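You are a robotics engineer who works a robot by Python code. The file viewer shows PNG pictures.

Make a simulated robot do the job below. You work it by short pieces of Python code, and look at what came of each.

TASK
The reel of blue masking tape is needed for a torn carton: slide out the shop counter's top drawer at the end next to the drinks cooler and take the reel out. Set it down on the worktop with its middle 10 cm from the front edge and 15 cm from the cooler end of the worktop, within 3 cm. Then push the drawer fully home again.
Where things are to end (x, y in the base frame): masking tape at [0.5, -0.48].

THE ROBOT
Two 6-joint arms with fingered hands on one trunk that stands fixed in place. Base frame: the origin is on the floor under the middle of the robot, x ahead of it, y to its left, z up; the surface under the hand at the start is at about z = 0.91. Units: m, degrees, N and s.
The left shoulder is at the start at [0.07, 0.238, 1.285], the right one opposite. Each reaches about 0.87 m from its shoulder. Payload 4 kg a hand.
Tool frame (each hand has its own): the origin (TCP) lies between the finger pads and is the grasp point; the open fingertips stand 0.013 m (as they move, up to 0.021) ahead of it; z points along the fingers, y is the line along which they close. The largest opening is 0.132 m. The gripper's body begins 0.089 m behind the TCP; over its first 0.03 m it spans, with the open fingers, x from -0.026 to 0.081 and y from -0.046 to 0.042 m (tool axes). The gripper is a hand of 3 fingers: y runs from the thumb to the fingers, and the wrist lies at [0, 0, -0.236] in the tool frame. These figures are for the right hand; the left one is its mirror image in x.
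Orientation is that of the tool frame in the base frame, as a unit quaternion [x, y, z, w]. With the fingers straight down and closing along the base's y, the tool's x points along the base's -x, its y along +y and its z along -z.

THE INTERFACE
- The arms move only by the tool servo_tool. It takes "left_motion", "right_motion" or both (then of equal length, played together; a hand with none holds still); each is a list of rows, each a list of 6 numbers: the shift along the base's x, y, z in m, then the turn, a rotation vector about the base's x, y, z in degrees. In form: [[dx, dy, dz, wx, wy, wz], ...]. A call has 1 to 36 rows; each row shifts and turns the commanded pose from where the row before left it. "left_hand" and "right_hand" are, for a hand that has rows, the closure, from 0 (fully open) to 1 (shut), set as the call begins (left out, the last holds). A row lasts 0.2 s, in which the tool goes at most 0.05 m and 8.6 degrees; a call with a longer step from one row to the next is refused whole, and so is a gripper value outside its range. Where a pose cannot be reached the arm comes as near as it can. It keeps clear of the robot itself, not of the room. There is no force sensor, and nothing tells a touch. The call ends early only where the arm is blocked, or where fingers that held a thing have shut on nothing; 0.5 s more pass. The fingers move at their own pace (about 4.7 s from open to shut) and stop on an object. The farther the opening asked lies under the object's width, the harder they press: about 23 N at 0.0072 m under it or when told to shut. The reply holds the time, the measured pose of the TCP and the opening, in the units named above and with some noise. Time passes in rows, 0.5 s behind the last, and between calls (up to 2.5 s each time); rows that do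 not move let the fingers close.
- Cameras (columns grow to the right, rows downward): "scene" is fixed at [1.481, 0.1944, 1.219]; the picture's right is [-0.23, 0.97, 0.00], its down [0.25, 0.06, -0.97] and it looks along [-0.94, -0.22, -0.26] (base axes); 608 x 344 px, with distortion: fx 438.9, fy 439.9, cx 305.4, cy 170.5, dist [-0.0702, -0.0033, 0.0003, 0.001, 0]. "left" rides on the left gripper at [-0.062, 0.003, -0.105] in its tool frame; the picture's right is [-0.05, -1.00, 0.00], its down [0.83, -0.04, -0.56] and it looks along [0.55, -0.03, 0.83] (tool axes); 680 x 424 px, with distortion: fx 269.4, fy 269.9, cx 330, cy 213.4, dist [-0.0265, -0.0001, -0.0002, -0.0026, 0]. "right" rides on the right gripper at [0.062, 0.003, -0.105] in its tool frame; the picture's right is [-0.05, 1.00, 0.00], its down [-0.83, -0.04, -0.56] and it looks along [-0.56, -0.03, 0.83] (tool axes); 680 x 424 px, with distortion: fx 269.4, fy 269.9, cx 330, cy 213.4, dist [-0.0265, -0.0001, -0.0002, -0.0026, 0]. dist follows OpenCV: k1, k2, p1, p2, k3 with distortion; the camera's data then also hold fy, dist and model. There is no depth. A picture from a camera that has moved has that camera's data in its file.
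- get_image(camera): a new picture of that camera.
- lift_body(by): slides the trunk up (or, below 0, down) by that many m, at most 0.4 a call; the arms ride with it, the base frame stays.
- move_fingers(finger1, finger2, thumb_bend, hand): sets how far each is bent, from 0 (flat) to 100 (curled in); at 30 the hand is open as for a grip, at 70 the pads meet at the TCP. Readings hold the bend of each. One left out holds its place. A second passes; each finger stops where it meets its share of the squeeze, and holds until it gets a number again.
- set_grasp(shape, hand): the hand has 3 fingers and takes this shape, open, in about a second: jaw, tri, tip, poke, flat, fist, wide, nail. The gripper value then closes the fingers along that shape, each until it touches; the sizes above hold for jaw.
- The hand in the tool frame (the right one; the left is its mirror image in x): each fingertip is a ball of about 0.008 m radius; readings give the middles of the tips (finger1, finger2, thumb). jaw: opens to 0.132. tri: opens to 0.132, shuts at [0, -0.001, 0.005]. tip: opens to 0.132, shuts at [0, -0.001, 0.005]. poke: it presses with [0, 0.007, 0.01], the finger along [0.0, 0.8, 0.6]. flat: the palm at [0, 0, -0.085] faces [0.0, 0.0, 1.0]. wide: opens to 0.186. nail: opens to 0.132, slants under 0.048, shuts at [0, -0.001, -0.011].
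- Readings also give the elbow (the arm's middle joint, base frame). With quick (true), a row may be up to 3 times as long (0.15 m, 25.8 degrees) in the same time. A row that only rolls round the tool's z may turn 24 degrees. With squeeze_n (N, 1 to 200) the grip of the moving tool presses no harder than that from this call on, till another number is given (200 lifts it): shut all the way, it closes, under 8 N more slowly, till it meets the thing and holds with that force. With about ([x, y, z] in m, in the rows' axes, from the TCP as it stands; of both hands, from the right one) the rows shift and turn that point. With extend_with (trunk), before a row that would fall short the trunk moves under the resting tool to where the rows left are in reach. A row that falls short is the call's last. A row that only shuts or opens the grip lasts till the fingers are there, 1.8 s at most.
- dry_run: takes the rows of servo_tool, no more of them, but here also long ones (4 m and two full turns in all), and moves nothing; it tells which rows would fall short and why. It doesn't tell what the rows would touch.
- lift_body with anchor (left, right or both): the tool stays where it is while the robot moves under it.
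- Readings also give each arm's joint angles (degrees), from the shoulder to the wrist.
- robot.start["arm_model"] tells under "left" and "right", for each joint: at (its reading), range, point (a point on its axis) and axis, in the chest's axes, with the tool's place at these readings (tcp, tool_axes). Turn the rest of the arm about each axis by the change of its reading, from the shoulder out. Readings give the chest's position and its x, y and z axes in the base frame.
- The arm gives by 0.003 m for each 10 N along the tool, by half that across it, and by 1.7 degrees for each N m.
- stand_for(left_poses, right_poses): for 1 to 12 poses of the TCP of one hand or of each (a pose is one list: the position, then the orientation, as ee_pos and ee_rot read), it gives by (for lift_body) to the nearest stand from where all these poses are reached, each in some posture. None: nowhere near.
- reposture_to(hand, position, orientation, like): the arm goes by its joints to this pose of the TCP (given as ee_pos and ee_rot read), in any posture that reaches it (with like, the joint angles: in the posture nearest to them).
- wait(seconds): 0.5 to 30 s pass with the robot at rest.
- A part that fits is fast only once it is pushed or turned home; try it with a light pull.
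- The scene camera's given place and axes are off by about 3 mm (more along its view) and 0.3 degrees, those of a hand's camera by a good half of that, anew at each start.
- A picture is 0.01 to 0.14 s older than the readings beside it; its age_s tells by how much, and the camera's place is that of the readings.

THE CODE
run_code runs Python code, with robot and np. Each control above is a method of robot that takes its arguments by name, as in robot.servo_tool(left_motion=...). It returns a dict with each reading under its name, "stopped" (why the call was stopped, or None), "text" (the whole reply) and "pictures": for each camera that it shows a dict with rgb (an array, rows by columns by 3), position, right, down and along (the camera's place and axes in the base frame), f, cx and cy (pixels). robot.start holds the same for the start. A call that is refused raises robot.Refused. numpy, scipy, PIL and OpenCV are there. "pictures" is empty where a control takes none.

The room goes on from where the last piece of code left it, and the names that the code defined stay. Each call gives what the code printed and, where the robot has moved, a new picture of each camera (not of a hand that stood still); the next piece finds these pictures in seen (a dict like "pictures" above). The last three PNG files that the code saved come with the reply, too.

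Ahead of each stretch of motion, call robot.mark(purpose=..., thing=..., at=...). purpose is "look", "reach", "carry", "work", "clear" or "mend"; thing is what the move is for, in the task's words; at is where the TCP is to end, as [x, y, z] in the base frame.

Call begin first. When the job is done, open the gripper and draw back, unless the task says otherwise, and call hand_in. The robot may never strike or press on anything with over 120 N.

Request:
begin()

```text
The code runs in /workdir/runs/start0.
clock: 0.0
left_ee_pos: [0.4108, 0.362, 1.0556]
left_ee_rot: [0.001, 1.0, -0.001, 0.0]
left_grip_width: 0.1321
left_shape: jaw
left_bend: [30.0, 30.0, 30.0]
left_fingertips: [[-0.0126, 0.0735, 0.0045], [0.0121, 0.0737, 0.0053], [0.0, -0.075, 0.0042]]
left_joint angles: [-20.8, 136.0, 0.0, 122.1, 120.4, -48.8, 119.3]
left_elbow: [0.1823, 0.4586, 1.4929]
right_ee_pos: [0.4738, -0.4009, 1.1865]
right_ee_rot: [0.0, 1.0, 0.0, -0.001]
right_grip_width: 0.132
right_shape: jaw
right_bend: [30.0, 30.0, 30.0]
right_fingertips: [[0.0119, 0.0739, 0.0047], [-0.0114, 0.0736, 0.005], [-0.0005, -0.0747, 0.0039]]
right_joint angles: [-16.3, 146.5, 0.0, 100.0, -35.6, 65.4, 96.0]
right_elbow: [0.172, -0.4175, 1.5314]
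trunk travel left (down, up): [-0.731, 0.209]
chest position: [0.0028, -0.0001, 1.2848]
chest axes: [[1.0, 0.0, -0.0022], [0.0, 1.0, 0.0], [0.0022, 0.0, 1.0]]
at 0 s; pictures: scene, right, left
```

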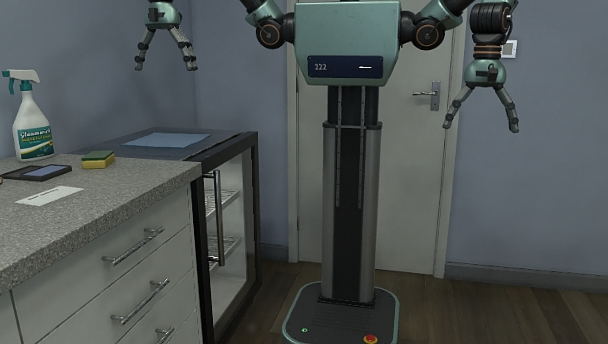

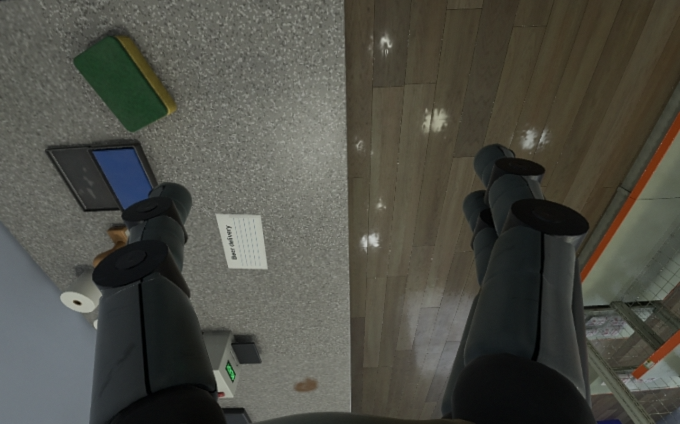

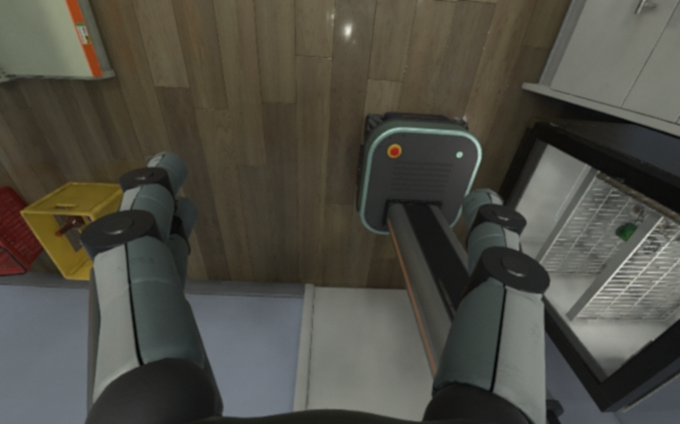

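```python
import cv2, json
from PIL import Image
from scipy.spatial.transform import Rotation as R
S=robot.start
print(S.keys())
for k,v in S['pictures'].items():
    print(k,{a:(b if a!='rgb' else b.shape) for a,b in v.items()})
print(S['arm_model'])
def save(p,name,box=None,s=3):
    im=Image.fromarray(p['rgb'])
    if box: im=im.crop(box)
    im=im.resize((im.width*s,im.height*s),Image.BICUBIC); im.save(name)
save(S['pictures']['scene'],'a.png',(0,100,300,344),4)
save(S['pictures']['right'],'b.png',None,2)
save(S['pictures']['left'],'c.png',None,2)
```

```text
dict_keys(['stopped', 'text', 'clock', 'left_ee_pos', 'left_ee_rot', 'left_grip_width', 'left_shape', 'left_bend', 'left_fingertips', 'left_joint angles', 'left_elbow', 'right_ee_pos', 'right_ee_rot', 'right_grip_width', 'right_shape', 'right_bend', 'right_fingertips', 'right_joint angles', 'right_elbow', 'trunk travel left (down, up)', 'chest position', 'chest axes', 'pictures', 'arm_model'])
scene {'position': array([1.481 , 0.1944, 1.219 ]), 'right': array([-0.2311,  0.9729,  0.    ]), 'down': array([ 0.2502,  0.0594, -0.9664]), 'along': array([-0.9402, -0.2234, -0.2572]), 'f': 438.9, 'cx': 305.4, 'cy': 170.5, 'fy': 439.9, 'dist': array([-0.0702, -0.0033,  0.0003,  0.001 ,  0.    ]), 'model': 'radial', 'age_s': 0.097, 'rgb': (344, 608, 3)}
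right {'position': array([ 0.4105, -0.3971,  1.2903]), 'right': array([5.160e-02, 9.987e-01, 4.000e-04]), 'down': array([ 0.8304, -0.0431,  0.5554]), 'along': array([ 0.5547, -0.0283, -0.8315]), 'f': 269.4, 'cx': 330.0, 'cy': 213.4, 'fy': 269.9, 'dist': array([-0.0265, -0.0001, -0.0002, -0.0026,  0.    ]), 'model': 'radial', 'age_s': 0.112, 'rgb': (424, 680, 3)}
left {'position': array([0.4735, 0.3647, 1.1611]), 'right': array([ 0.0494, -0.9987, -0.    ]), 'down': array([-0.8313, -0.0411,  0.5543]), 'along': array([-0.5537, -0.0273, -0.8323]), 'f': 269.4, 'cx': 330.0, 'cy': 213.4, 'fy': 269.9, 'dist': array([-0.0265, -0.0001, -0.0002, -0.0026,  0.    ]), 'model': 'radial', 'age_s': 0.095, 'rgb': (424, 680, 3)}
{'left': {'at': [-20.79, 136.04, 0.0, 122.06, 120.42, -48.77, 119.34], 'range': [[-66.0, 170.0], [-23.0, 147.0], [0.0, 0.0], [2.0, 144.0], [-164.0, 164.0], [-115.0, 115.0], [-172.0, 172.0]], 'point': [[0.0671, 0.1678, 0.0006], [0.0671, 0.2376, 0.0006], [0.0916, 0.3044, 0.0654], [0.1765, 0.4601, 0.2059], [0.2643, 0.4405, 0.1511], [0.4055, 0.3615, 0.0103], [0.4057, 0.3615, -0.0447]], 'axis': [[0.0, -1.0, 0.0], [0.9357, 0.0, -0.3528], [0.0, 0.0, 0.0], [-0.2449, 0.7198, -0.6495], [-0.6582, 0.3685, 0.6565], [-0.4899, -0.8718, -0.0018], [-0.0039, 0.0001, 1.0]], 'slides': [False, False, False, False, False, False, False], 'tcp': [0.4064, 0.3615, -0.226], 'tool_axes': [[-1.0, 0.0, -0.0039], [0.0, 1.0, -0.0001], [0.0039, -0.0001, -1.0]]}, 'right': {'at': [-16.34, 146.46, 0.0, 99.96, -35.64, 65.38, 96.01], 'range': [[-66.0, 170.0], [-23.0, 147.0], [0.0, 0.0], [2.0, 144.0], [-164.0, 164.0], [-115.0, 115.0], [-172.0, 172.0]], 'point': [[0.0671, -0.1679, 0.0006], [0.0671, -0.2377, 0.0006], [0.0895, -0.2909, 0.0775], [0.1705, -0.4148, 0.2488], [0.2737, -0.4215, 0.2292], [0.468,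 -0.401, 0.1405], [0.4682, -0.4009, 0.0855]], 'axis': [[0.0, -1.0, 0.0], [-0.9602, 0.0, 0.2792], [0.0, 0.0, 0.0], [0.1543, 0.8335, 0.5305], [0.9055, 0.0955, -0.4134], [-0.105, 0.9945, -0.0001], [0.0035, 0.0003, -1.0]], 'slides': [False, False, False, False, False, False, False], 'tcp': [0.4688, -0.4009, -0.0958], 'tool_axes': [[-1.0, -0.0003, -0.0035], [-0.0003, 1.0, 0.0003], [0.0035, 0.0003, -1.0]]}}
at 0 s; pictures: a.png, b.png, c.png
```

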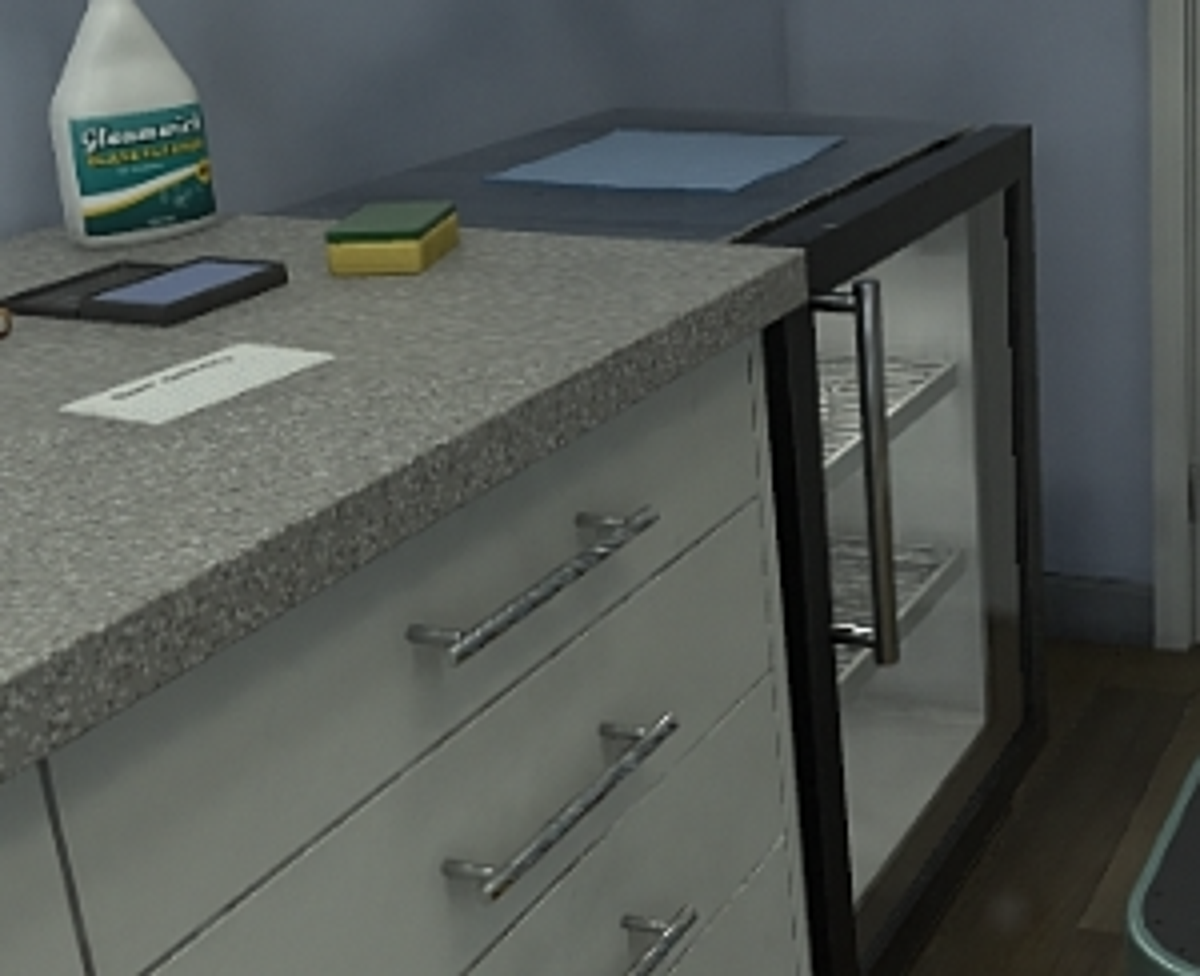

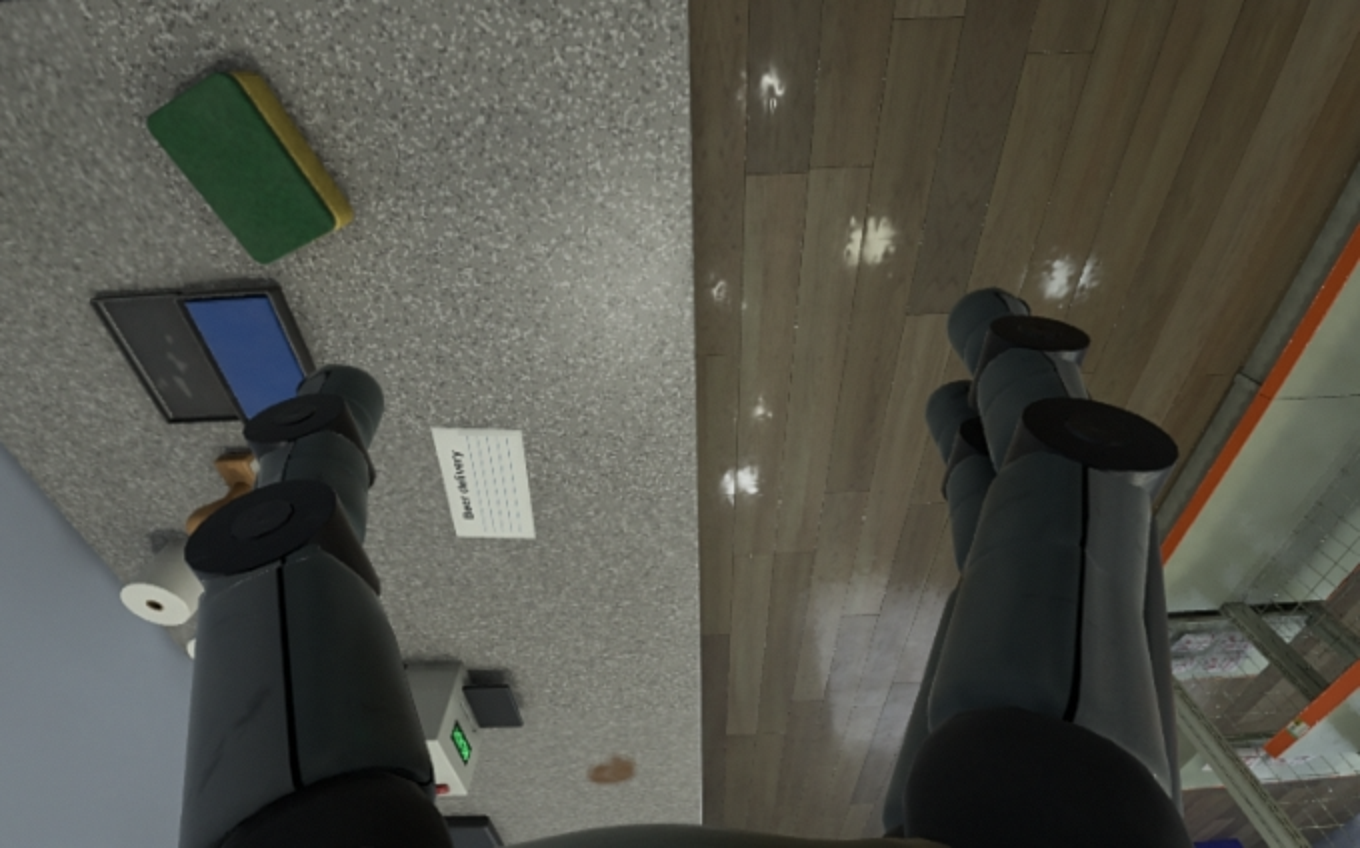

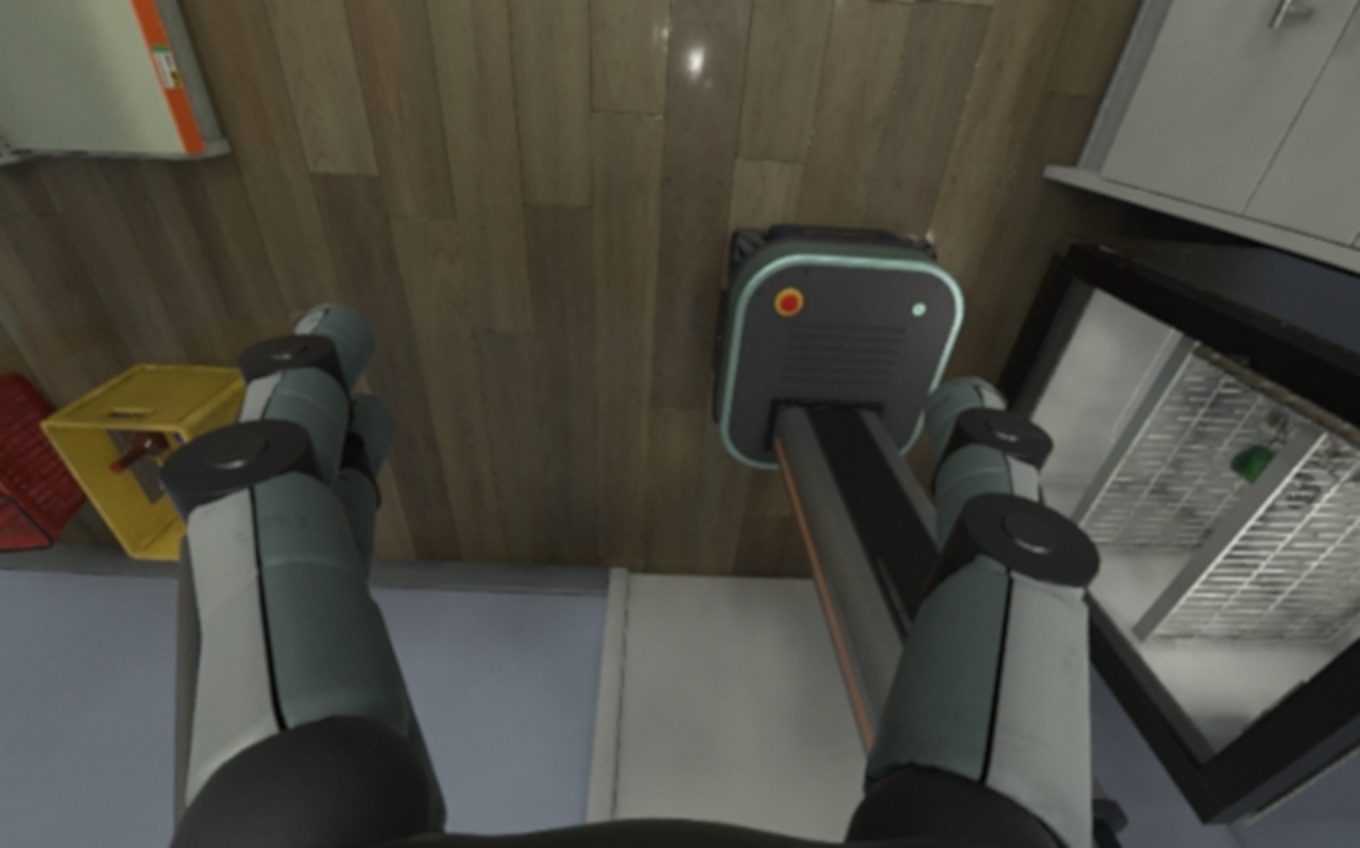

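```python
def ray(p,u,v):
    K=np.array([[p['f'],0,p['cx']],[0,p['fy'],p['cy']],[0,0,1]])
    n=cv2.undistortPoints(np.array([[[u,v]]],float),K,np.array(p['dist'])).ravel()
    d=n[0]*p['right']+n[1]*p['down']+p['along']
    return np.array(p['position']),d/np.linalg.norm(d)
def hit(p,u,v,ax,val):
    o,d=ray(p,u,v); return o+d*(val-o[ax])/d[ax]
def proj(p,X):
    X=np.atleast_2d(X)-p['position']
    c=np.stack([X@p['right'],X@p['down'],X@p['along']],1)
    K=np.array([[p['f'],0,p['cx']],[0,p['fy'],p['cy']],[0,0,1]])
    return cv2.projectPoints(c,np.zeros(3),np.zeros(3),K,np.array(p['dist']))[0].reshape(-1,2)
def tri(*obs):
    A=np.zeros((3,3));b=np.zeros(3);rs=[]
    for p,u,v in obs:
        o,d=ray(p,u,v);M=np.eye(3)-np.outer(d,d);A+=M;b+=M@o;rs.append((o,M))
    X=np.linalg.solve(A,b)
    return X,[np.linalg.norm(M@(X-o)) for o,M in rs]
np.set_printoptions(precision=4,suppress=True)
sc,rc,lc=[S['pictures'][k] for k in('scene','right','left')]
A=lambda u,v:((u+.5)/4-.5,100+(v+.5)/4-.5)
B=lambda u,v:((u+.5)/2-.5,(v+.5)/2-.5)
for a,b in [((240,343),(432,428)),((334,355),(521,430)),((156,424),(535,538)),((58,409),(457,536))]:
    print(tri((sc,*A(*a)),(rc,*B(*b))))
print('corner',hit(sc,*A(804,249),2,.91), hit(sc,*A(0,685),2,.91), hit(sc,*A(245,214),2,.91))
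print('edge',hit(rc,*B(689,0),2,.91),hit(rc,*B(702,800),2,.91))
for y in(-.38,-.39,-.40,-.41):
    print(y,[hit(sc,*A(*a),1,y) for a in [(413,633),(582,520),(43,762),(90,970),(755,497),(148,968),(750,345)]])
for y in(-.35,-.36,-.37,-.38):
    print(y,[hit(sc,*A(*a),1,y) for a in [(455,655),(655,513),(490,890),(673,718)]])
print(hit(sc,*A(806,302),1,-.38))
print(hit(lc,*B(1046,172),2,0))
```

```text
(array([ 0.6554, -0.6063,  0.9161]), [np.float64(0.00542013385642339), np.float64(0.005420133856423408)])
(array([ 0.6612, -0.5318,  0.9162]), [np.float64(0.00566692305786845), np.float64(0.005666923057868296)])
(array([ 0.7877, -0.542 ,  0.9156]), [np.float64(0.004539115027330901), np.float64(0.004539115027330914)])
(array([ 0.7812, -0.6174,  0.9153]), [np.float64(0.004025640073231099), np.float64(0.004025640073231285)])
corner [ 0.3266 -0.3998  0.91  ] [ 1.0298 -0.3877  0.91  ] [ 0.321  -0.9139  0.91  ]
edge [ 0.3774 -0.3787  0.91  ] [ 1.3904 -0.3792  0.91  ]
-0.38 [array([ 0.8112, -0.38  ,  0.8304]), array([ 0.661 , -0.38  ,  0.8308]), array([ 1.025, -0.38 ,  0.876]), array([ 1.025 , -0.38  ,  0.7824]), array([ 0.4611, -0.38  ,  0.7675]), array([ 0.9984, -0.38  ,  0.7651]), array([ 0.4523, -0.38  ,  0.8742])]
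-0.39 [array([ 0.7995, -0.39  ,  0.8237]), array([ 0.6467, -0.39  ,  0.824 ]), array([ 1.017 , -0.39  ,  0.8701]), array([ 1.017 , -0.39  ,  0.7748]), array([ 0.4433, -0.39  ,  0.7597]), array([ 0.99  , -0.39  ,  0.7572]), array([ 0.4344, -0.39  ,  0.8682])]
-0.4 [array([ 0.7878, -0.4   ,  0.8169]), array([ 0.6324, -0.4   ,  0.8173]), array([ 1.0091, -0.4   ,  0.8641]), array([ 1.0091, -0.4   ,  0.7672]), array([ 0.4256, -0.4   ,  0.7518]), array([ 0.9816, -0.4   ,  0.7493]), array([ 0.4165, -0.4   ,  0.8622])]
-0.41 [array([ 0.7762, -0.41  ,  0.8101]), array([ 0.6182, -0.41  ,  0.8105]), array([ 1.0012, -0.41  ,  0.8581]), array([ 1.0012, -0.41  ,  0.7596]), array([ 0.4078, -0.41  ,  0.7439]), array([ 0.9732, -0.41  ,  0.7414]), array([ 0.3986, -0.41  ,  0.8562])]
-0.35 [array([ 0.8192, -0.35  ,  0.8262]), array([ 0.6322, -0.35  ,  0.8267]), array([ 0.8179, -0.35  ,  0.6927]), array([ 0.6345, -0.35  ,  0.6942])]
-0.36 [array([ 0.807, -0.36 ,  0.819]), array([ 0.6167, -0.36  ,  0.8195]), array([ 0.8057, -0.36  ,  0.683 ]), array([ 0.6189, -0.36  ,  0.6845])]
-0.37 [array([ 0.7949, -0.37  ,  0.8118]), array([ 0.6011, -0.37  ,  0.8123]), array([ 0.7935, -0.37  ,  0.6733]), array([ 0.6034, -0.37  ,  0.6749])]
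-0.38 [array([ 0.7827, -0.38  ,  0.8046]), array([ 0.5855, -0.38  ,  0.8051]), array([ 0.7814, -0.38  ,  0.6636]), array([ 0.5878, -0.38  ,  0.6652])]
[ 0.3671 -0.38    0.8815]
[ 0.3527 -0.4176  0.    ]
at 0 s; pictures: none, as the robot has not moved
```

```python
from PIL import ImageDraw
def tips(r,h):
    return np.array(r[h+'_ee_pos'])+R.from_quat(r[h+'_ee_rot']).apply(np.array(r[h+'_fingertips']))
def overlay(p,pts,name,box=None,s=4,gain=1.0):
    im=Image.fromarray(np.clip(p['rgb'].astype(float)*gain,0,255).astype(np.uint8))
    if box is None: box=(0,0,im.width,im.height)
    im=im.crop(box); im=im.resize((im.width*s,im.height*s),Image.BICUBIC)
    d=ImageDraw.Draw(im)
    if len(pts):
      for u,v in proj(p,np.array(pts)):
        x=(u-box[0]+.5)*s-.5;y=(v-box[1]+.5)*s-.5
        d.ellipse([x-2,y-2,x+2,y+2],fill='red')
    im.save(name)
def avg(cam,n=6):
    ps=[robot.get_image(camera=cam)['pictures'][cam] for i in range(n)]
    p=dict(ps[0]); p['rgb']=np.mean([q['rgb'] for q in ps],0).round().astype(np.uint8)
    for k in('position','right','down','along'): p[k]=np.mean([q[k] for q in ps],0)
    return p
sc=avg('scene')
overlay(sc,tips(S,'right'),'a.png',(120,20,220,90),10,1.6)
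overlay(sc,tips(S,'left'),'b.png',(430,80,530,150),10,1.6)
overlay(sc,[[.35,-.38,.91],[.6,-.38,.91],[.8,-.38,.91]],'c.png',(80,150,220,280),8,1.4)
print(robot.get_image(camera='scene')['text'])
```

```text
taken
at 0 s; pictures: a.png, b.png, c.png
```

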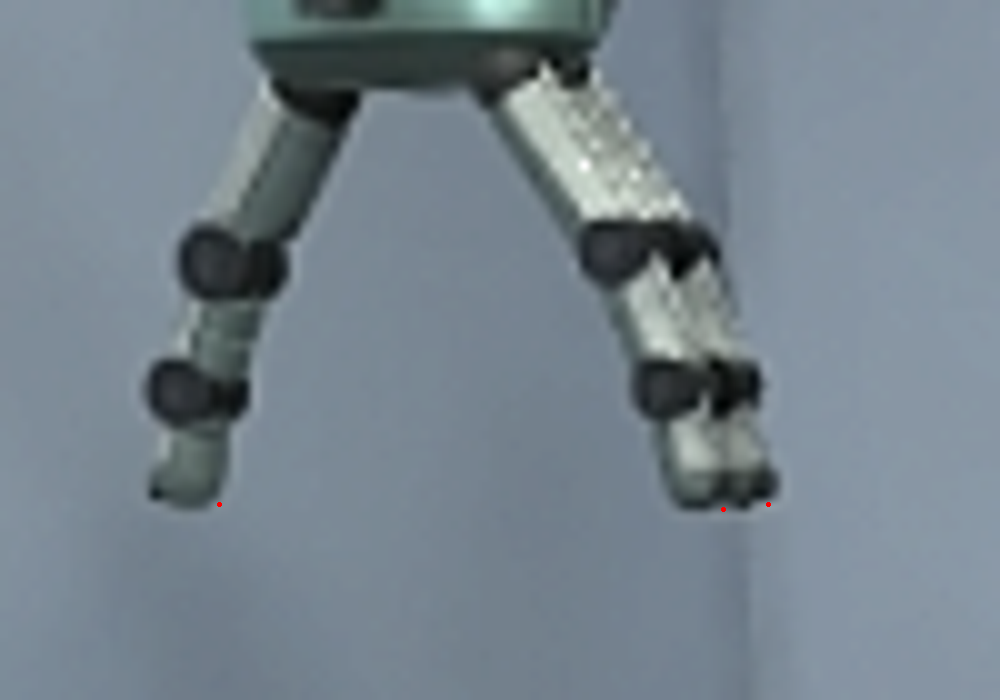

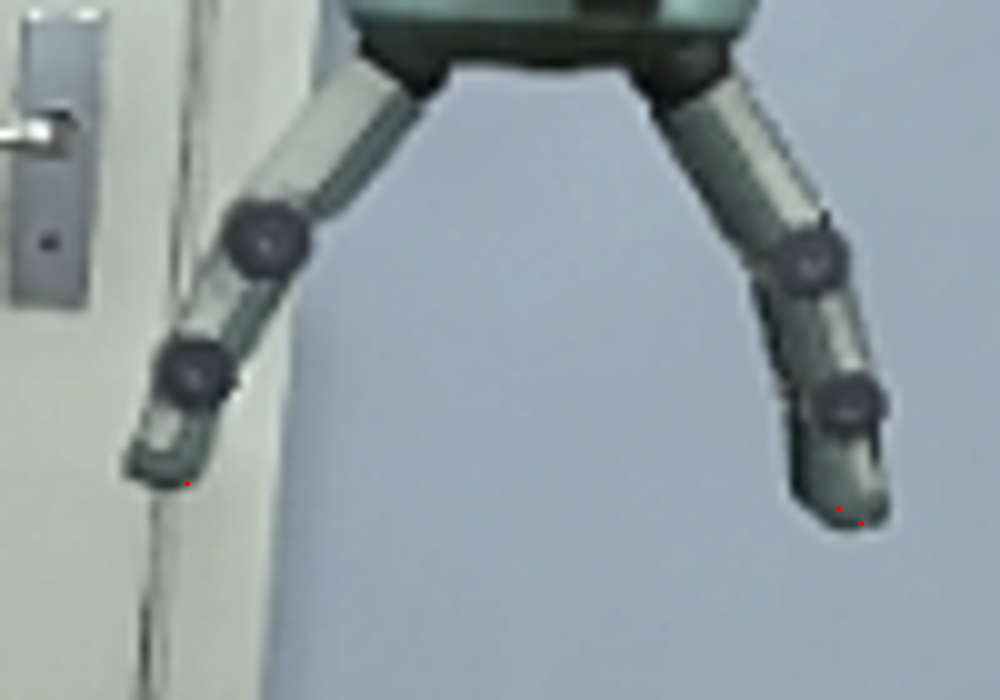

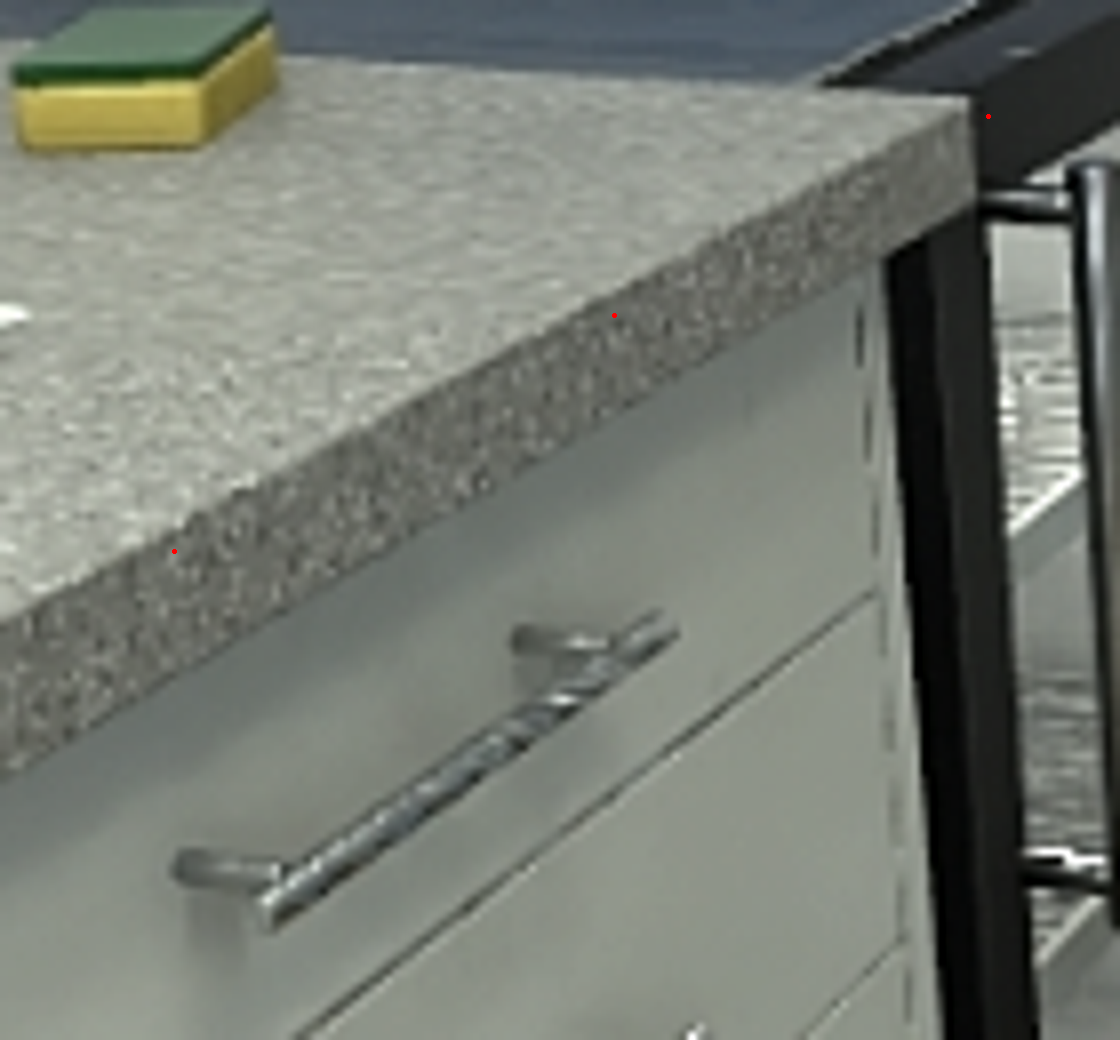

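```python
def fix(p):
    p=dict(p);p['cx']=305.4-2.4;p['cy']=170.5-2.7;return p
scf=fix(sc)
C=lambda u,v:(80+(u+.5)/8-.5,150+(v+.5)/8-.5)
for a,b in [((240,343),(432,428)),((334,355),(521,430)),((156,424),(535,538)),((58,409),(457,536))]:
    print(tri((scf,*A(*a)),(rc,*B(*b))))
print('corner',hit(scf,*C(970,97),2,.91), hit(scf,*A(0,685),2,.91), hit(scf,*A(245,214),2,.91),hit(scf,*C(975,205),1,-.38))
for y in(-.40,-.41,-.415,-.42):
    print(y,[hit(scf,*C(*a),1,y) for a in [(182,866),(520,638),(873,595)]],hit(scf,*A(90,970),1,y))
for y in(-.37,-.38,-.385,-.39):
    print(y,[hit(scf,*C(*a),1,y) for a in [(268,912),(668,626),(295,880),(615,648)]])
for y in (-.41,-.42): print(hit(lc,*B(1243,212),1,y),hit(lc,*B(1100,176),1,y),hit(lc,*B(1305,12),1,y))
```

```text
(array([ 0.6551, -0.6048,  0.9115]), [np.float64(0.0014242591553747734), np.float64(0.0014242591553748902)])
(array([ 0.6613, -0.53  ,  0.9115]), [np.float64(0.0018948954352284253), np.float64(0.001894895435228457)])
(array([ 0.7878, -0.5404,  0.9118]), [np.float64(0.0010423028860036612), np.float64(0.0010423028860035916)])
(array([ 0.781 , -0.6159,  0.9115]), [np.float64(0.0003588948870402383), np.float64(0.00035889488704022893)])
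corner [ 0.353  -0.3785  0.91  ] [ 1.0355 -0.3766  0.91  ] [ 0.3529 -0.8753  0.91  ] [ 0.3512 -0.38    0.8688]
-0.4 [array([ 0.7835, -0.4   ,  0.8089]), array([ 0.6262, -0.4   ,  0.8086]), array([ 0.4113, -0.4   ,  0.7377])] [ 1.0059 -0.4     0.7596]
-0.41 [array([ 0.7718, -0.41  ,  0.802 ]), array([ 0.6118, -0.41  ,  0.8017]), array([ 0.3933, -0.41  ,  0.7296])] [ 0.9979 -0.41    0.7519]
-0.415 [array([ 0.7659, -0.415 ,  0.7985]), array([ 0.6046, -0.415 ,  0.7982]), array([ 0.3843, -0.415 ,  0.7255])] [ 0.9939 -0.415   0.7481]
-0.42 [array([ 0.7601, -0.42  ,  0.7951]), array([ 0.5974, -0.42  ,  0.7948]), array([ 0.3753, -0.42  ,  0.7215])] [ 0.9899 -0.42    0.7442]
-0.37 [array([ 0.7898, -0.37  ,  0.8028]), array([ 0.593 , -0.37  ,  0.8022]), array([ 0.7779, -0.37  ,  0.8061]), array([ 0.6226, -0.37  ,  0.8071])]
-0.38 [array([ 0.7776, -0.38  ,  0.7954]), array([ 0.5773, -0.38  ,  0.7948]), array([ 0.7654, -0.38  ,  0.7988]), array([ 0.6073, -0.38  ,  0.7998])]
-0.385 [array([ 0.7714, -0.385 ,  0.7918]), array([ 0.5694, -0.385 ,  0.7911]), array([ 0.7592, -0.385 ,  0.7951]), array([ 0.5997, -0.385 ,  0.7961])]
-0.39 [array([ 0.7653, -0.39  ,  0.7881]), array([ 0.5616, -0.39  ,  0.7874]), array([ 0.753 , -0.39  ,  0.7914]), array([ 0.5921, -0.39  ,  0.7925])]
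[ 0.3714 -0.41    0.4411] [ 0.3699 -0.41    0.1595] [ 0.5923 -0.41    0.3823]
[ 0.3701 -0.42    0.4318] [ 0.3685 -0.42    0.1466] [ 0.5938 -0.42    0.3722]
at 0 s; pictures: none, as the robot has not moved
```

```python
from scipy.optimize import least_squares
AM=S['arm_model']
def fk(h,q,cz):
    m=AM[h];T=np.eye(3);t=np.zeros(3);pts=[]
    for i in range(7):
        p=np.array(m['point'][i]);a=np.array(m['axis'][i])
        pts.append(T@p+t)
        if np.linalg.norm(a)<.5: continue
        Ri=R.from_rotvec(a/np.linalg.norm(a)*np.radians(q[i]-m['at'][i])).as_matrix()
        t=t+T@(p-Ri@p);T=T@Ri
    off=np.array([.0028,0,cz])
    return T@np.array(m['tcp'])+t+off,R.from_matrix(T@np.array(m['tool_axes']).T),np.array(pts)+off
idx=[0,1,3,4,5,6]
def ik(h,P,Q,cz,q0):
    rg=np.array(AM[h]['range'])[idx]
    def full(x):
        q=np.zeros(7);q[idx]=x;return q
    def f(x):
        p,r,_=fk(h,full(x),cz);return np.r_[p-P,.2*(r*Q.inv()).as_rotvec()]
    s=least_squares(f,np.clip(np.array(q0)[idx],rg[:,0]+.01,rg[:,1]-.01),bounds=(rg[:,0],rg[:,1]),x_scale=50,gtol=1e-12)
    return full(s.x),np.linalg.norm(s.fun)
DOWN=R.from_quat([0,1,0,0])
def Qh(th,ps): return R.from_euler('x',-(90-th),degrees=True)*R.from_euler('y',-ps,degrees=True)*DOWN
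np.set_printoptions(precision=3,suppress=True,linewidth=160)
print(Qh(45,20).as_matrix().T)
for cz in(1.15,1.08,1.02):
  for th,ps,x in[(40,0,.64),(40,15,.66),(40,25,.68)]:
    q=S['right_joint angles'];print(cz,th,ps,x)
    for y in(-.383,-.23,-.13,-.06):
        q,e=ik('right',np.array([x,y,.796]),Qh(th,ps),cz,q);print('   ',y,q.round(0),round(e,4),fk('right',q,cz)[2][3])
  for P in([.5,-.48,.93],[.5,-.48,1.0],[.55,-.28,1.0],[.55,-.28,.76],[.68,-.28,.76]):
    q,e=ik('right',np.array(P),DOWN,cz,S['right_joint angles']);print(' down',P,q.round(0),round(e,4),fk('right',q,cz)[2][3])
```

```text
[[-0.94  -0.242 -0.242]
 [ 0.     0.707 -0.707]
 [ 0.342 -0.664 -0.664]]
1.15 40 0 0.64
    -0.383 [ -53.  147.    0.  103. -125.   27.  166.] 0.1743 [ 0.302 -0.412  1.29 ]
    -0.23 [ -46.  147.    0.  113. -128.   16.  172.] 0.2538 [ 0.283 -0.412  1.318]
    -0.13 [ -42.  147.    0.  117. -124.    7.  172.] 0.3121 [ 0.273 -0.412  1.329]
    -0.06 [ -41.  147.    0.  119. -121.    1.  172.] 0.3553 [ 0.268 -0.412  1.335]
1.15 40 15 0.66
    -0.383 [ -54.  147.    0.  102. -140.   25.  172.] 0.1561 [ 0.304 -0.412  1.286]
    -0.23 [ -45.  147.    0.  111. -138.   14.  172.] 0.2418 [ 0.282 -0.412  1.319]
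    -0.13 [ -42.  147.    0.  115. -135.    6.  172.] 0.3035 [ 0.27  -0.412  1.332]
    -0.06 [ -40.  147.    0.  118. -131.    1.  172.] 0.3491 [ 0.264 -0.412  1.339]
1.15 40 25 0.68
    -0.383 [ -54.  147.    0.   99. -146.   22.  172.] 0.1508 [ 0.305 -0.412  1.284]
    -0.23 [ -45.  147.    0.  110. -145.   13.  172.] 0.2392 [ 0.282 -0.412  1.319]
    -0.13 [ -41.  147.    0.  114. -141.    6.  172.] 0.3027 [ 0.269 -0.412  1.334]
    -0.06 [ -39.  147.    0.  116. -137.    1.  172.] 0.3493 [ 0.262 -0.412  1.341]
 down [0.5, -0.48, 0.93] [-35. 137.   0.  89. -43.  56.  90.] 0.0 [ 0.227 -0.458  1.326]
 down [0.5, -0.48, 1.0] [-27. 138.   0.  87. -41.  65.  88.] 0.0 [ 0.206 -0.451  1.35 ]
 down [0.55, -0.28, 1.0] [-23. 147.   0. 107. -22.  40.  90.] 0.0838 [ 0.201 -0.412  1.387]
 down [0.55, -0.28, 0.76] [-55. 147.   0. 103.   3.  13.  58.] 0.0952 [ 0.308 -0.412  1.279]
 down [0.68, -0.28, 0.76] [-61. 147.   0.  88.  37.  22.  25.] 0.1607 [ 0.32  -0.412  1.254]
1.08 40 0 0.64
    -0.383 [ -44.  147.    0.  107. -114.   31.  155.] 0.1665 [ 0.276 -0.412  1.255]
    -0.23 [ -37.  147.    0.  119. -129.   20.  172.] 0.2456 [ 0.256 -0.412  1.277]
    -0.13 [ -34.  147.    0.  122. -125.   11.  172.] 0.3031 [ 0.245 -0.412  1.287]
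    -0.06 [ -33.  147.    0.  124. -122.    5.  172.] 0.346 [ 0.24  -0.412  1.291]
1.08 40 15 0.66
    -0.383 [ -46.  147.    0.  108. -140.   31.  172.] 0.1448 [ 0.284 -0.412  1.246]
    -0.23 [ -38.  147.    0.  117. -140.   19.  172.] 0.2292 [ 0.257 -0.412  1.276]
    -0.13 [ -34.  147.    0.  120. -137.   10.  172.] 0.2907 [ 0.243 -0.412  1.288]
    -0.06 [ -32.  147.    0.  122. -133.    4.  172.] 0.3362 [ 0.236 -0.412  1.294]
1.08 40 25 0.68
    -0.383 [ -47.  147.    0.  105. -146.   28.  172.] 0.1352 [ 0.286 -0.412  1.243]
    -0.23 [ -38.  147.    0.  115. -147.   18.  172.] 0.2234 [ 0.258 -0.412  1.275]
    -0.13 [ -33.  147.    0.  119. -144.   10.  172.] 0.2872 [ 0.243 -0.412  1.289]
    -0.06 [ -31.  147.    0.  121. -140.    4.  172.] 0.3341 [ 0.234 -0.412  1.296]
 down [0.5, -0.48, 0.93] [-27. 138.   0.  87. -41.  65.  88.] 0.0 [ 0.206 -0.451  1.28 ]
 down [0.5, -0.48, 1.0] [-22. 142.   0.  83. -37.  74.  85.] 0.0 [ 0.193 -0.436  1.302]
 down [0.55, -0.28, 1.0] [-15. 147.   0. 105. -19.  49.  89.] 0.0912 [ 0.169 -0.412  1.332]
 down [0.55, -0.28, 0.76] [-45. 147.   0. 107. -17.  19.  80.] 0.0857 [ 0.281 -0.412  1.249]
 down [0.68, -0.28, 0.76] [-53. 147.   0.  90.  20.  24.  43.] 0.1497 [ 0.302 -0.412  1.22 ]
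1.02 40 0 0.64
    -0.383 [ -36.  147.    0.  109. -107.   34.  146.] 0.1631 [ 0.251 -0.412  1.221]
    -0.23 [ -30.  147.    0.  121. -121.   23.  165.] 0.2426 [ 0.229 -0.412  1.239]
    -0.13 [ -27.  147.    0.  126. -126.   14.  172.] 0.2991 [ 0.219 -0.412  1.246]
    -0.06 [ -26.  147.    0.  127. -123.    7.  172.] 0.3414 [ 0.213 -0.412  1.25 ]
1.02 40 15 0.66
    -0.383 [ -38.  147.    0.  110. -133.   33.  165.] 0.1399 [ 0.26  -0.412  1.213]
    -0.23 [ -31.  147.    0.  120. -140.   22.  172.] 0.2225 [ 0.234 -0.412  1.236]
    -0.13 [ -27.  147.    0.  124. -138.   13.  172.] 0.2833 [ 0.218 -0.412  1.247]
    -0.06 [ -25.  147.    0.  125. -134.    7.  172.] 0.3285 [ 0.21  -0.412  1.252]
1.02 40 25 0.68
    -0.383 [ -41.  147.    0.  109. -146.   32.  172.] 0.1272 [ 0.267 -0.412  1.206]
    -0.23 [ -32.  147.    0.  118. -147.   21.  172.] 0.214 [ 0.236 -0.412  1.234]
    -0.13 [ -27.  147.    0.  122. -145.   12.  172.] 0.2774 [ 0.219 -0.412  1.246]
    -0.06 [ -25.  147.    0.  124. -141.    6.  172.] 0.3243 [ 0.209 -0.412  1.253]
 down [0.5, -0.48, 0.93] [-23. 141.   0.  83. -37.  72.  86.] 0.0 [ 0.194 -0.439  1.239]
 down [0.5, -0.48, 1.0] [-20. 145.   0.  76. -33.  82.  82.] 0.0 [ 0.19  -0.42   1.258]
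 down [0.55, -0.28, 1.0] [-10. 147.   0. 101. -17.  55.  88.] 0.101 [ 0.145 -0.412  1.281]
 down [0.55, -0.28, 0.76] [-37. 147.   0. 108. -22.  26.  87.] 0.0817 [ 0.254 -0.412  1.219]
 down [0.68, -0.28, 0.76] [-46. 147.   0.  91.  10.  27.  54.] 0.1445 [ 0.283 -0.412  1.187]
at 0 s; pictures: none, as the robot has not moved
```

```python
def allik(h,P,Q,cz,n=24):
    rng=np.random.default_rng(0);rg=np.array(AM[h]['range']);out=[]
    for i in range(n):
        q,e=ik(h,np.array(P),Q,cz,rng.uniform(rg[:,0],rg[:,1]))
        if e<1e-3 and not any(np.abs(q-o).max()<2 for o in out): out.append(q)
    return out
for cz in(1.2,1.12):
  print(cz,[q.round(0) for q in allik('right',[.64,-.383,.796],Qh(45,0),cz)])
  print(cz,[q.round(0) for q in allik('right',[.5,-.48,.93],DOWN,cz)])
  print(cz,[q.round(0) for q in allik('right',[.6,-.28,.76],DOWN,cz)])
print([q.round(0) for q in allik('right',S['right_ee_pos'],DOWN,1.285)])
```

```text
1.2 [array([ 47.,  -2.,   0.,  40., 134.,  89.,  93.]), array([ 47.,  -2.,   0.,  40., -46., -89., -87.])]
1.2 [array([-42., 137.,   0.,  89., -43.,  49.,  89.]), array([-42., 137.,   0.,  89., 137., -49., -91.])]
1.2 [array([  37.,    5.,    0.,   65.,    4., -101.,  -92.])]
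1.12 [array([ 47.,  -2.,   0.,  55., 133., 100.,  82.]), array([  47.,   -2.,    0.,   55.,  -47., -100.,  -98.])]
1.12 [array([-31., 137.,   0.,  89., -42.,  60.,  89.]), array([-31., 137.,   0.,  89., 138., -60., -91.])]
1.12 [array([  40.,    6.,    0.,   73.,    5., -114.,  -92.])]
[array([-17., 147.,   0.,  99., -35.,  65.,  96.]), array([-17., 147.,   0., 100., 145., -65., -84.])]
at 0 s; pictures: none, as the robot has not moved
```

```python
q0=[47,-2,0,40,-46,-89,-87]
for cz in(1.285,1.24,1.2,1.15):
  for ps,x in[(0,.64),(15,.64),(15,.68)]:
    q=q0;print(cz,ps,x)
    for y,th in((-.383,45),(-.25,45),(-.2,45),(-.2,60),(-.15,65),(-.1,75),(-.05,85)):
        q,e=ik('right',np.array([x,y,.796]),Qh(th,ps),cz,q);print('   ',y,th,q.round(0),round(e,4),fk('right',q,cz)[2][3])
for cz in(1.2,1.285,1.38,1.48):
  for ps in (0,15,25):
   for P in([.5,-.48,.93],[.55,-.28,.98],[.6,-.28,.76],[.75,-.28,.76]):
    q,e=ik('right',np.array(P),Qh(90,ps),cz,q0);print(cz,ps,' down',P,q.round(0),round(e,4),fk('right',q,cz)[2][3])
```

```text
-18.   0.  11. -51. -90. -65.] 0.0077 [ 0.352 -0.136  1.083]
    -0.2 60 [ 52. -15.   0.  36. -39. -95. -79.] 0.0 [ 0.333 -0.154  1.036]
    -0.15 65 [ 56. -18.   0.  30. -34. -94. -75.] 0.0 [ 0.339 -0.139  1.054]
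    -0.1 75 [ 57. -19.   0.  31. -25. -93. -74.] 0.0 [ 0.339 -0.133  1.059]
    -0.05 85 [ 58. -20.   0.  30. -15. -91. -73.] 0.0 [ 0.341 -0.128  1.066]
1.2 15 0.64
    -0.383 45 [ 31.  -2.   0.  67. -46. -81. -95.] 0.0 [ 0.262 -0.227  0.943]
    -0.25 45 [ 34. -17.   0.  59. -60. -84. -87.] 0.0 [ 0.267 -0.144  0.964]
    -0.2 45 [ 37. -22.   0.  52. -64. -85. -81.] 0.0 [ 0.273 -0.119  0.981]
    -0.2 60 [ 34. -18.   0.  64. -46. -88. -88.] 0.0 [ 0.267 -0.137  0.967]
    -0.15 65 [ 36. -22.   0.  62. -44. -88. -85.] 0.0 [ 0.27  -0.119  0.978]
    -0.1 75 [ 37. -23.   0.  62. -35. -89. -83.] 0.0024 [ 0.274 -0.112  0.985]
    -0.05 85 [ 39. -23.   0.  60. -24. -88. -80.] 0.0088 [ 0.281 -0.112  0.992]
1.2 15 0.68
    -0.383 45 [ 41.  -2.   0.  51. -46. -77. -90.] 0.0 [ 0.303 -0.228  0.978]
    -0.25 45 [ 46. -15.   0.  40. -57. -81. -79.] 0.0 [ 0.313 -0.156  1.006]
    -0.2 45 [ 52. -19.   0.  27. -59. -81. -71.] 0.0 [ 0.328 -0.134  1.038]
    -0.2 60 [ 45. -16.   0.  48. -43. -84. -83.] 0.0 [ 0.309 -0.15   1.003]
    -0.15 65 [ 47. -19.   0.  44. -40. -84. -79.] 0.0 [ 0.313 -0.134  1.016]
    -0.1 75 [ 48. -20.   0.  44. -31. -83. -77.] 0.0 [ 0.314 -0.126  1.022]
    -0.05 85 [ 49. -21.   0.  43. -23. -81. -75.] 0.0 [ 0.315 -0.121  1.028]
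1.15 0 0.64
    -0.383 45 [ 47.  -2.   0.  51. -47. -96. -94.] 0.0 [ 0.323 -0.225  0.953]
    -0.25 45 [  52.  -15.    0.   39.  -54. -100.  -83.] 0.0 [ 0.332 -0.153  0.983]
    -0.2 45 [ 59. -19.   0.  25. -53. -99. -74.] 0.0 [ 0.344 -0.132  1.02 ]
    -0.2 60 [  52.  -16.    0.   45.  -40. -103.  -84.] 0.0 [ 0.331 -0.149  0.984]
    -0.15 65 [  55.  -19.    0.   41.  -36. -103.  -80.] 0.0 [ 0.335 -0.134  1.   ]
    -0.1 75 [  56.  -20.    0.   41.  -26. -102.  -77.] 0.0 [ 0.336 -0.128  1.007]
    -0.05 85 [  57.  -21.    0.   40.  -16. -100.  -75.] 0.0 [ 0.338 -0.123  1.014]
1.15 15 0.64
    -0.383 45 [  32.   -2.    0.   74.  -45.  -87. -101.] 0.0 [ 0.268 -0.226  0.897]
    -0.25 45 [ 35. -18.   0.  67. -61. -89. -94.] 0.0 [ 0.268 -0.137  0.918]
    -0.2 45 [ 37. -23.   0.  60. -64. -90. -89.] 0.0024 [ 0.274 -0.112  0.935]
    -0.2 60 [ 36. -20.   0.  71. -47. -94. -93.] 0.0 [ 0.273 -0.13   0.925]
    -0.15 65 [ 38. -23.   0.  68. -45. -94. -89.] 0.0013 [ 0.276 -0.112  0.937]
    -0.1 75 [ 41. -23.   0.  66. -33. -96. -86.] 0.0095 [ 0.285 -0.112  0.947]
    -0.05 85 [ 42. -23.   0.  64. -22. -96. -81.] 0.0152 [ 0.292 -0.112  0.954]
1.15 15 0.68
    -0.383 45 [ 41.  -2.   0.  59. -45. -83. -97.] 0.0 [ 0.303 -0.227  0.929]
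    -0.25 45 [ 45. -16.   0.  51. -57. -87. -87.] 0.0 [ 0.308 -0.15   0.953]
    -0.2 45 [ 48. -20.   0.  42. -60. -87. -81.] 0.0 [ 0.315 -0.127  0.974]
    -0.2 60 [ 45. -17.   0.  55. -43. -90. -88.] 0.0 [ 0.31  -0.145  0.957]
    -0.15 65 [ 48. -20.   0.  52. -41. -90. -84.] 0.0 [ 0.313 -0.128  0.97 ]
    -0.1 75 [ 49. -21.   0.  52. -32. -91. -81.] 0.0 [ 0.315 -0.121  0.977]
    -0.05 85 [ 50. -22.   0.  51. -23. -89. -77.] 0.0 [ 0.316 -0.115  0.983]
1.2 0  down [0.5, -0.48, 0.93] [  27.   48.    0.   93.   51. -115.  -87.] 0.016 [ 0.194 -0.477  1.025]
1.2 0  down [0.55, -0.28, 0.98] [  30.   27.    0.  107.   44. -115.  -73.] 0.0827 [ 0.24  -0.382  0.968]
1.2 0  down [0.6, -0.28, 0.76] [  37.    5.    0.   65.    4. -101.  -92.] 0.0 [ 0.285 -0.266  0.963]
1.2 0  down [0.75, -0.28, 0.76] [ 66.   3.   0.  11.   1. -67. -93.] 0.049 [ 0.376 -0.257  1.101]
1.2 15  down [0.5, -0.48, 0.93] [ 15.  60.   0. 103.  61. -97. -79.] 0.0 [ 0.142 -0.516  1.055]
1.2 15  down [0.55, -0.28, 0.98] [  28.   22.    0.  114.   32. -115.  -76.] 0.0444 [ 0.237 -0.358  0.953]
1.2 15  down [0.6, -0.28, 0.76] [ 24.   6.   0.  83.   6. -92. -91.] 0.0 [ 0.229 -0.272  0.923]
1.2 15  down [0.75, -0.28, 0.76] [ 65.   4.   0.  11.   3. -59. -94.] 0.0122 [ 0.373 -0.258  1.094]
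1.2 25  down [0.5, -0.48, 0.93] [-10.  90.   0. 110.  77. -58. -66.] 0.0014 [ 0.099 -0.558  1.196]
1.2 25  down [0.55, -0.28, 0.98] [  26.   17.    0.  119.   22. -115.  -80.] 0.0187 [ 0.234 -0.333  0.94 ]
1.2 25  down [0.6, -0.28, 0.76] [ 17.   7.   0.  91.   7. -83. -90.] 0.0 [ 0.191 -0.277  0.905]
1.2 25  down [0.75, -0.28, 0.76] [ 51.   4.   0.  35.   4. -62. -94.] 0.0 [ 0.338 -0.26   1.023]
1.285 0  down [0.5, -0.48, 0.93] [  24.   40.    0.   85.   39. -111.  -93.] 0.0 [ 0.199 -0.445  1.075]
1.285 0  down [0.55, -0.28, 0.98] [  29.   12.    0.   97.   17. -115.  -86.] 0.0494 [ 0.248 -0.306  1.026]
1.285 0  down [0.6, -0.28, 0.76] [ 37.   4.   0.  48.   3. -86. -93.] 0.0 [ 0.288 -0.262  1.05 ]
1.285 0  down [0.75, -0.28, 0.76] [ 59.   3.   0.  11.   2. -56. -93.] 0.0715 [ 0.36  -0.256  1.148]
1.285 15  down [0.5, -0.48, 0.93] [  8.  53.   0.  99.  53. -89. -83.] 0.0 [ 0.128 -0.495  1.101]
1.285 15  down [0.55, -0.28, 0.98] [  25.   10.    0.  108.   12. -115.  -86.] 0.009 [ 0.229 -0.296  1.012]
1.285 15  down [0.6, -0.28, 0.76] [ 23.   5.   0.  69.   5. -78. -92.] 0.0 [ 0.223 -0.267  1.004]
1.285 15  down [0.75, -0.28, 0.76] [ 57.   3.   0.  11.   3. -47. -94.] 0.0377 [ 0.356 -0.257  1.138]
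1.285 25  down [0.5, -0.48, 0.93] [ -6.  66.   0. 105.  59. -67. -75.] 0.0 [ 0.087 -0.53   1.151]
1.285 25  down [0.55, -0.28, 0.98] [  19.   11.    0.  115.   12. -108.  -85.] 0.0 [ 0.202 -0.3    0.999]
1.285 25  down [0.6, -0.28, 0.76] [ 15.   6.   0.  78.   6. -68. -91.] 0.0 [ 0.184 -0.27   0.986]
1.285 25  down [0.75, -0.28, 0.76] [ 55.   4.   0.  11.   5. -39. -95.] 0.0174 [ 0.351 -0.258  1.13 ]
1.38 0  down [0.5, -0.48, 0.93] [ 20.  35.   0.  76.  33. -99. -98.] 0.0 [ 0.19  -0.42   1.144]
1.38 0  down [0.55, -0.28, 0.98] [  29.    6.    0.   85.    6. -114.  -91.] 0.0 [ 0.25  -0.274  1.116]
1.38 0  down [0.6, -0.28, 0.76] [ 48.   4.   0.  11.   3. -57. -94.] 0.0126 [ 0.328 -0.258  1.19 ]
1.38 0  down [0.75, -0.28, 0.76] [ 51.   3.   0.  11.   2. -44. -93.] 0.1073 [ 0.339 -0.254  1.205]
1.38 15  down [0.5, -0.48, 0.93] [  6.  43.   0.  89.  43. -80. -90.] 0.0 [ 0.123 -0.457  1.151]
1.38 15  down [0.55, -0.28, 0.98] [  18.    8.    0.  100.    8. -103.  -89.] 0.0 [ 0.196 -0.283  1.088]
1.38 15  down [0.6, -0.28, 0.76] [ 28.   4.   0.  44.   5. -57. -94.] 0.0 [ 0.248 -0.261  1.114]
1.38 15  down [0.75, -0.28, 0.76] [ 49.   3.   0.  11.   3. -34. -94.] 0.0787 [ 0.332 -0.255  1.195]
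1.38 25  down [0.5, -0.48, 0.93] [ -4.  49.   0.  95.  47. -64. -86.] 0.0 [ 0.084 -0.479  1.168]
1.38 25  down [0.55, -0.28, 0.98] [ 10.   9.   0. 107.   9. -92. -87.] 0.0 [ 0.157 -0.291  1.075]
1.38 25  down [0.6, -0.28, 0.76] [ 20.   5.   0.  54.   6. -49. -94.] 0.0 [ 0.206 -0.263  1.09 ]
1.38 25  down [0.75, -0.28, 0.76] [ 47.   3.   0.  11.   5. -26. -95.] 0.0633 [ 0.326 -0.256  1.187]
1.48 0  down [0.5, -0.48, 0.93] [  22.   28.    0.   58.   26.  -83. -105.] 0.0 [ 0.203 -0.389  1.23 ]
1.48 0  down [0.55, -0.28, 0.98] [ 25.   5.   0.  72.   5. -97. -92.] 0.0 [ 0.234 -0.268  1.205]
1.48 0  down [0.6, -0.28, 0.76] [ 40.   3.   0.  11.   3. -40. -94.] 0.0636 [ 0.297 -0.256  1.253]
1.48 0  down [0.75, -0.28, 0.76] [ 44.   3.   0.  11.   2. -33. -93.] 0.1577 [ 0.315 -0.253  1.273]
1.48 15  down [0.5, -0.48, 0.93] [   7.   33.    0.   73.   36.  -69. -100.] 0.0 [ 0.135 -0.414  1.219]
1.48 15  down [0.55, -0.28, 0.98] [ 13.   7.   0.  87.   7. -86. -90.] 0.0 [ 0.173 -0.275  1.178]
1.48 15  down [0.6, -0.28, 0.76] [ 37.   3.   0.  11.   6. -28. -96.] 0.0377 [ 0.286 -0.257  1.243]
1.48 15  down [0.75, -0.28, 0.76] [ 42.   3.   0.  11.   4. -24. -94.] 0.1355 [ 0.308 -0.253  1.264]
1.48 25  down [0.5, -0.48, 0.93] [ -1.  36.   0.  79.  40. -56. -98.] 0.0 [ 0.097 -0.426  1.221]
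1.48 25  down [0.55, -0.28, 0.98] [  6.   7.   0.  94.   7. -75. -89.] 0.0 [ 0.134 -0.279  1.168]
1.48 25  down [0.6, -0.28, 0.76] [  34.    3.    0.   11.   10.  -18. -100.] 0.0259 [ 0.275 -0.257  1.233]
1.48 25  down [0.75, -0.28, 0.76] [ 41.   3.   0.  11.   5. -18. -95.] 0.1249 [ 0.302 -0.254  1.258]
at 0 s; pictures: none, as the robot has not moved
```

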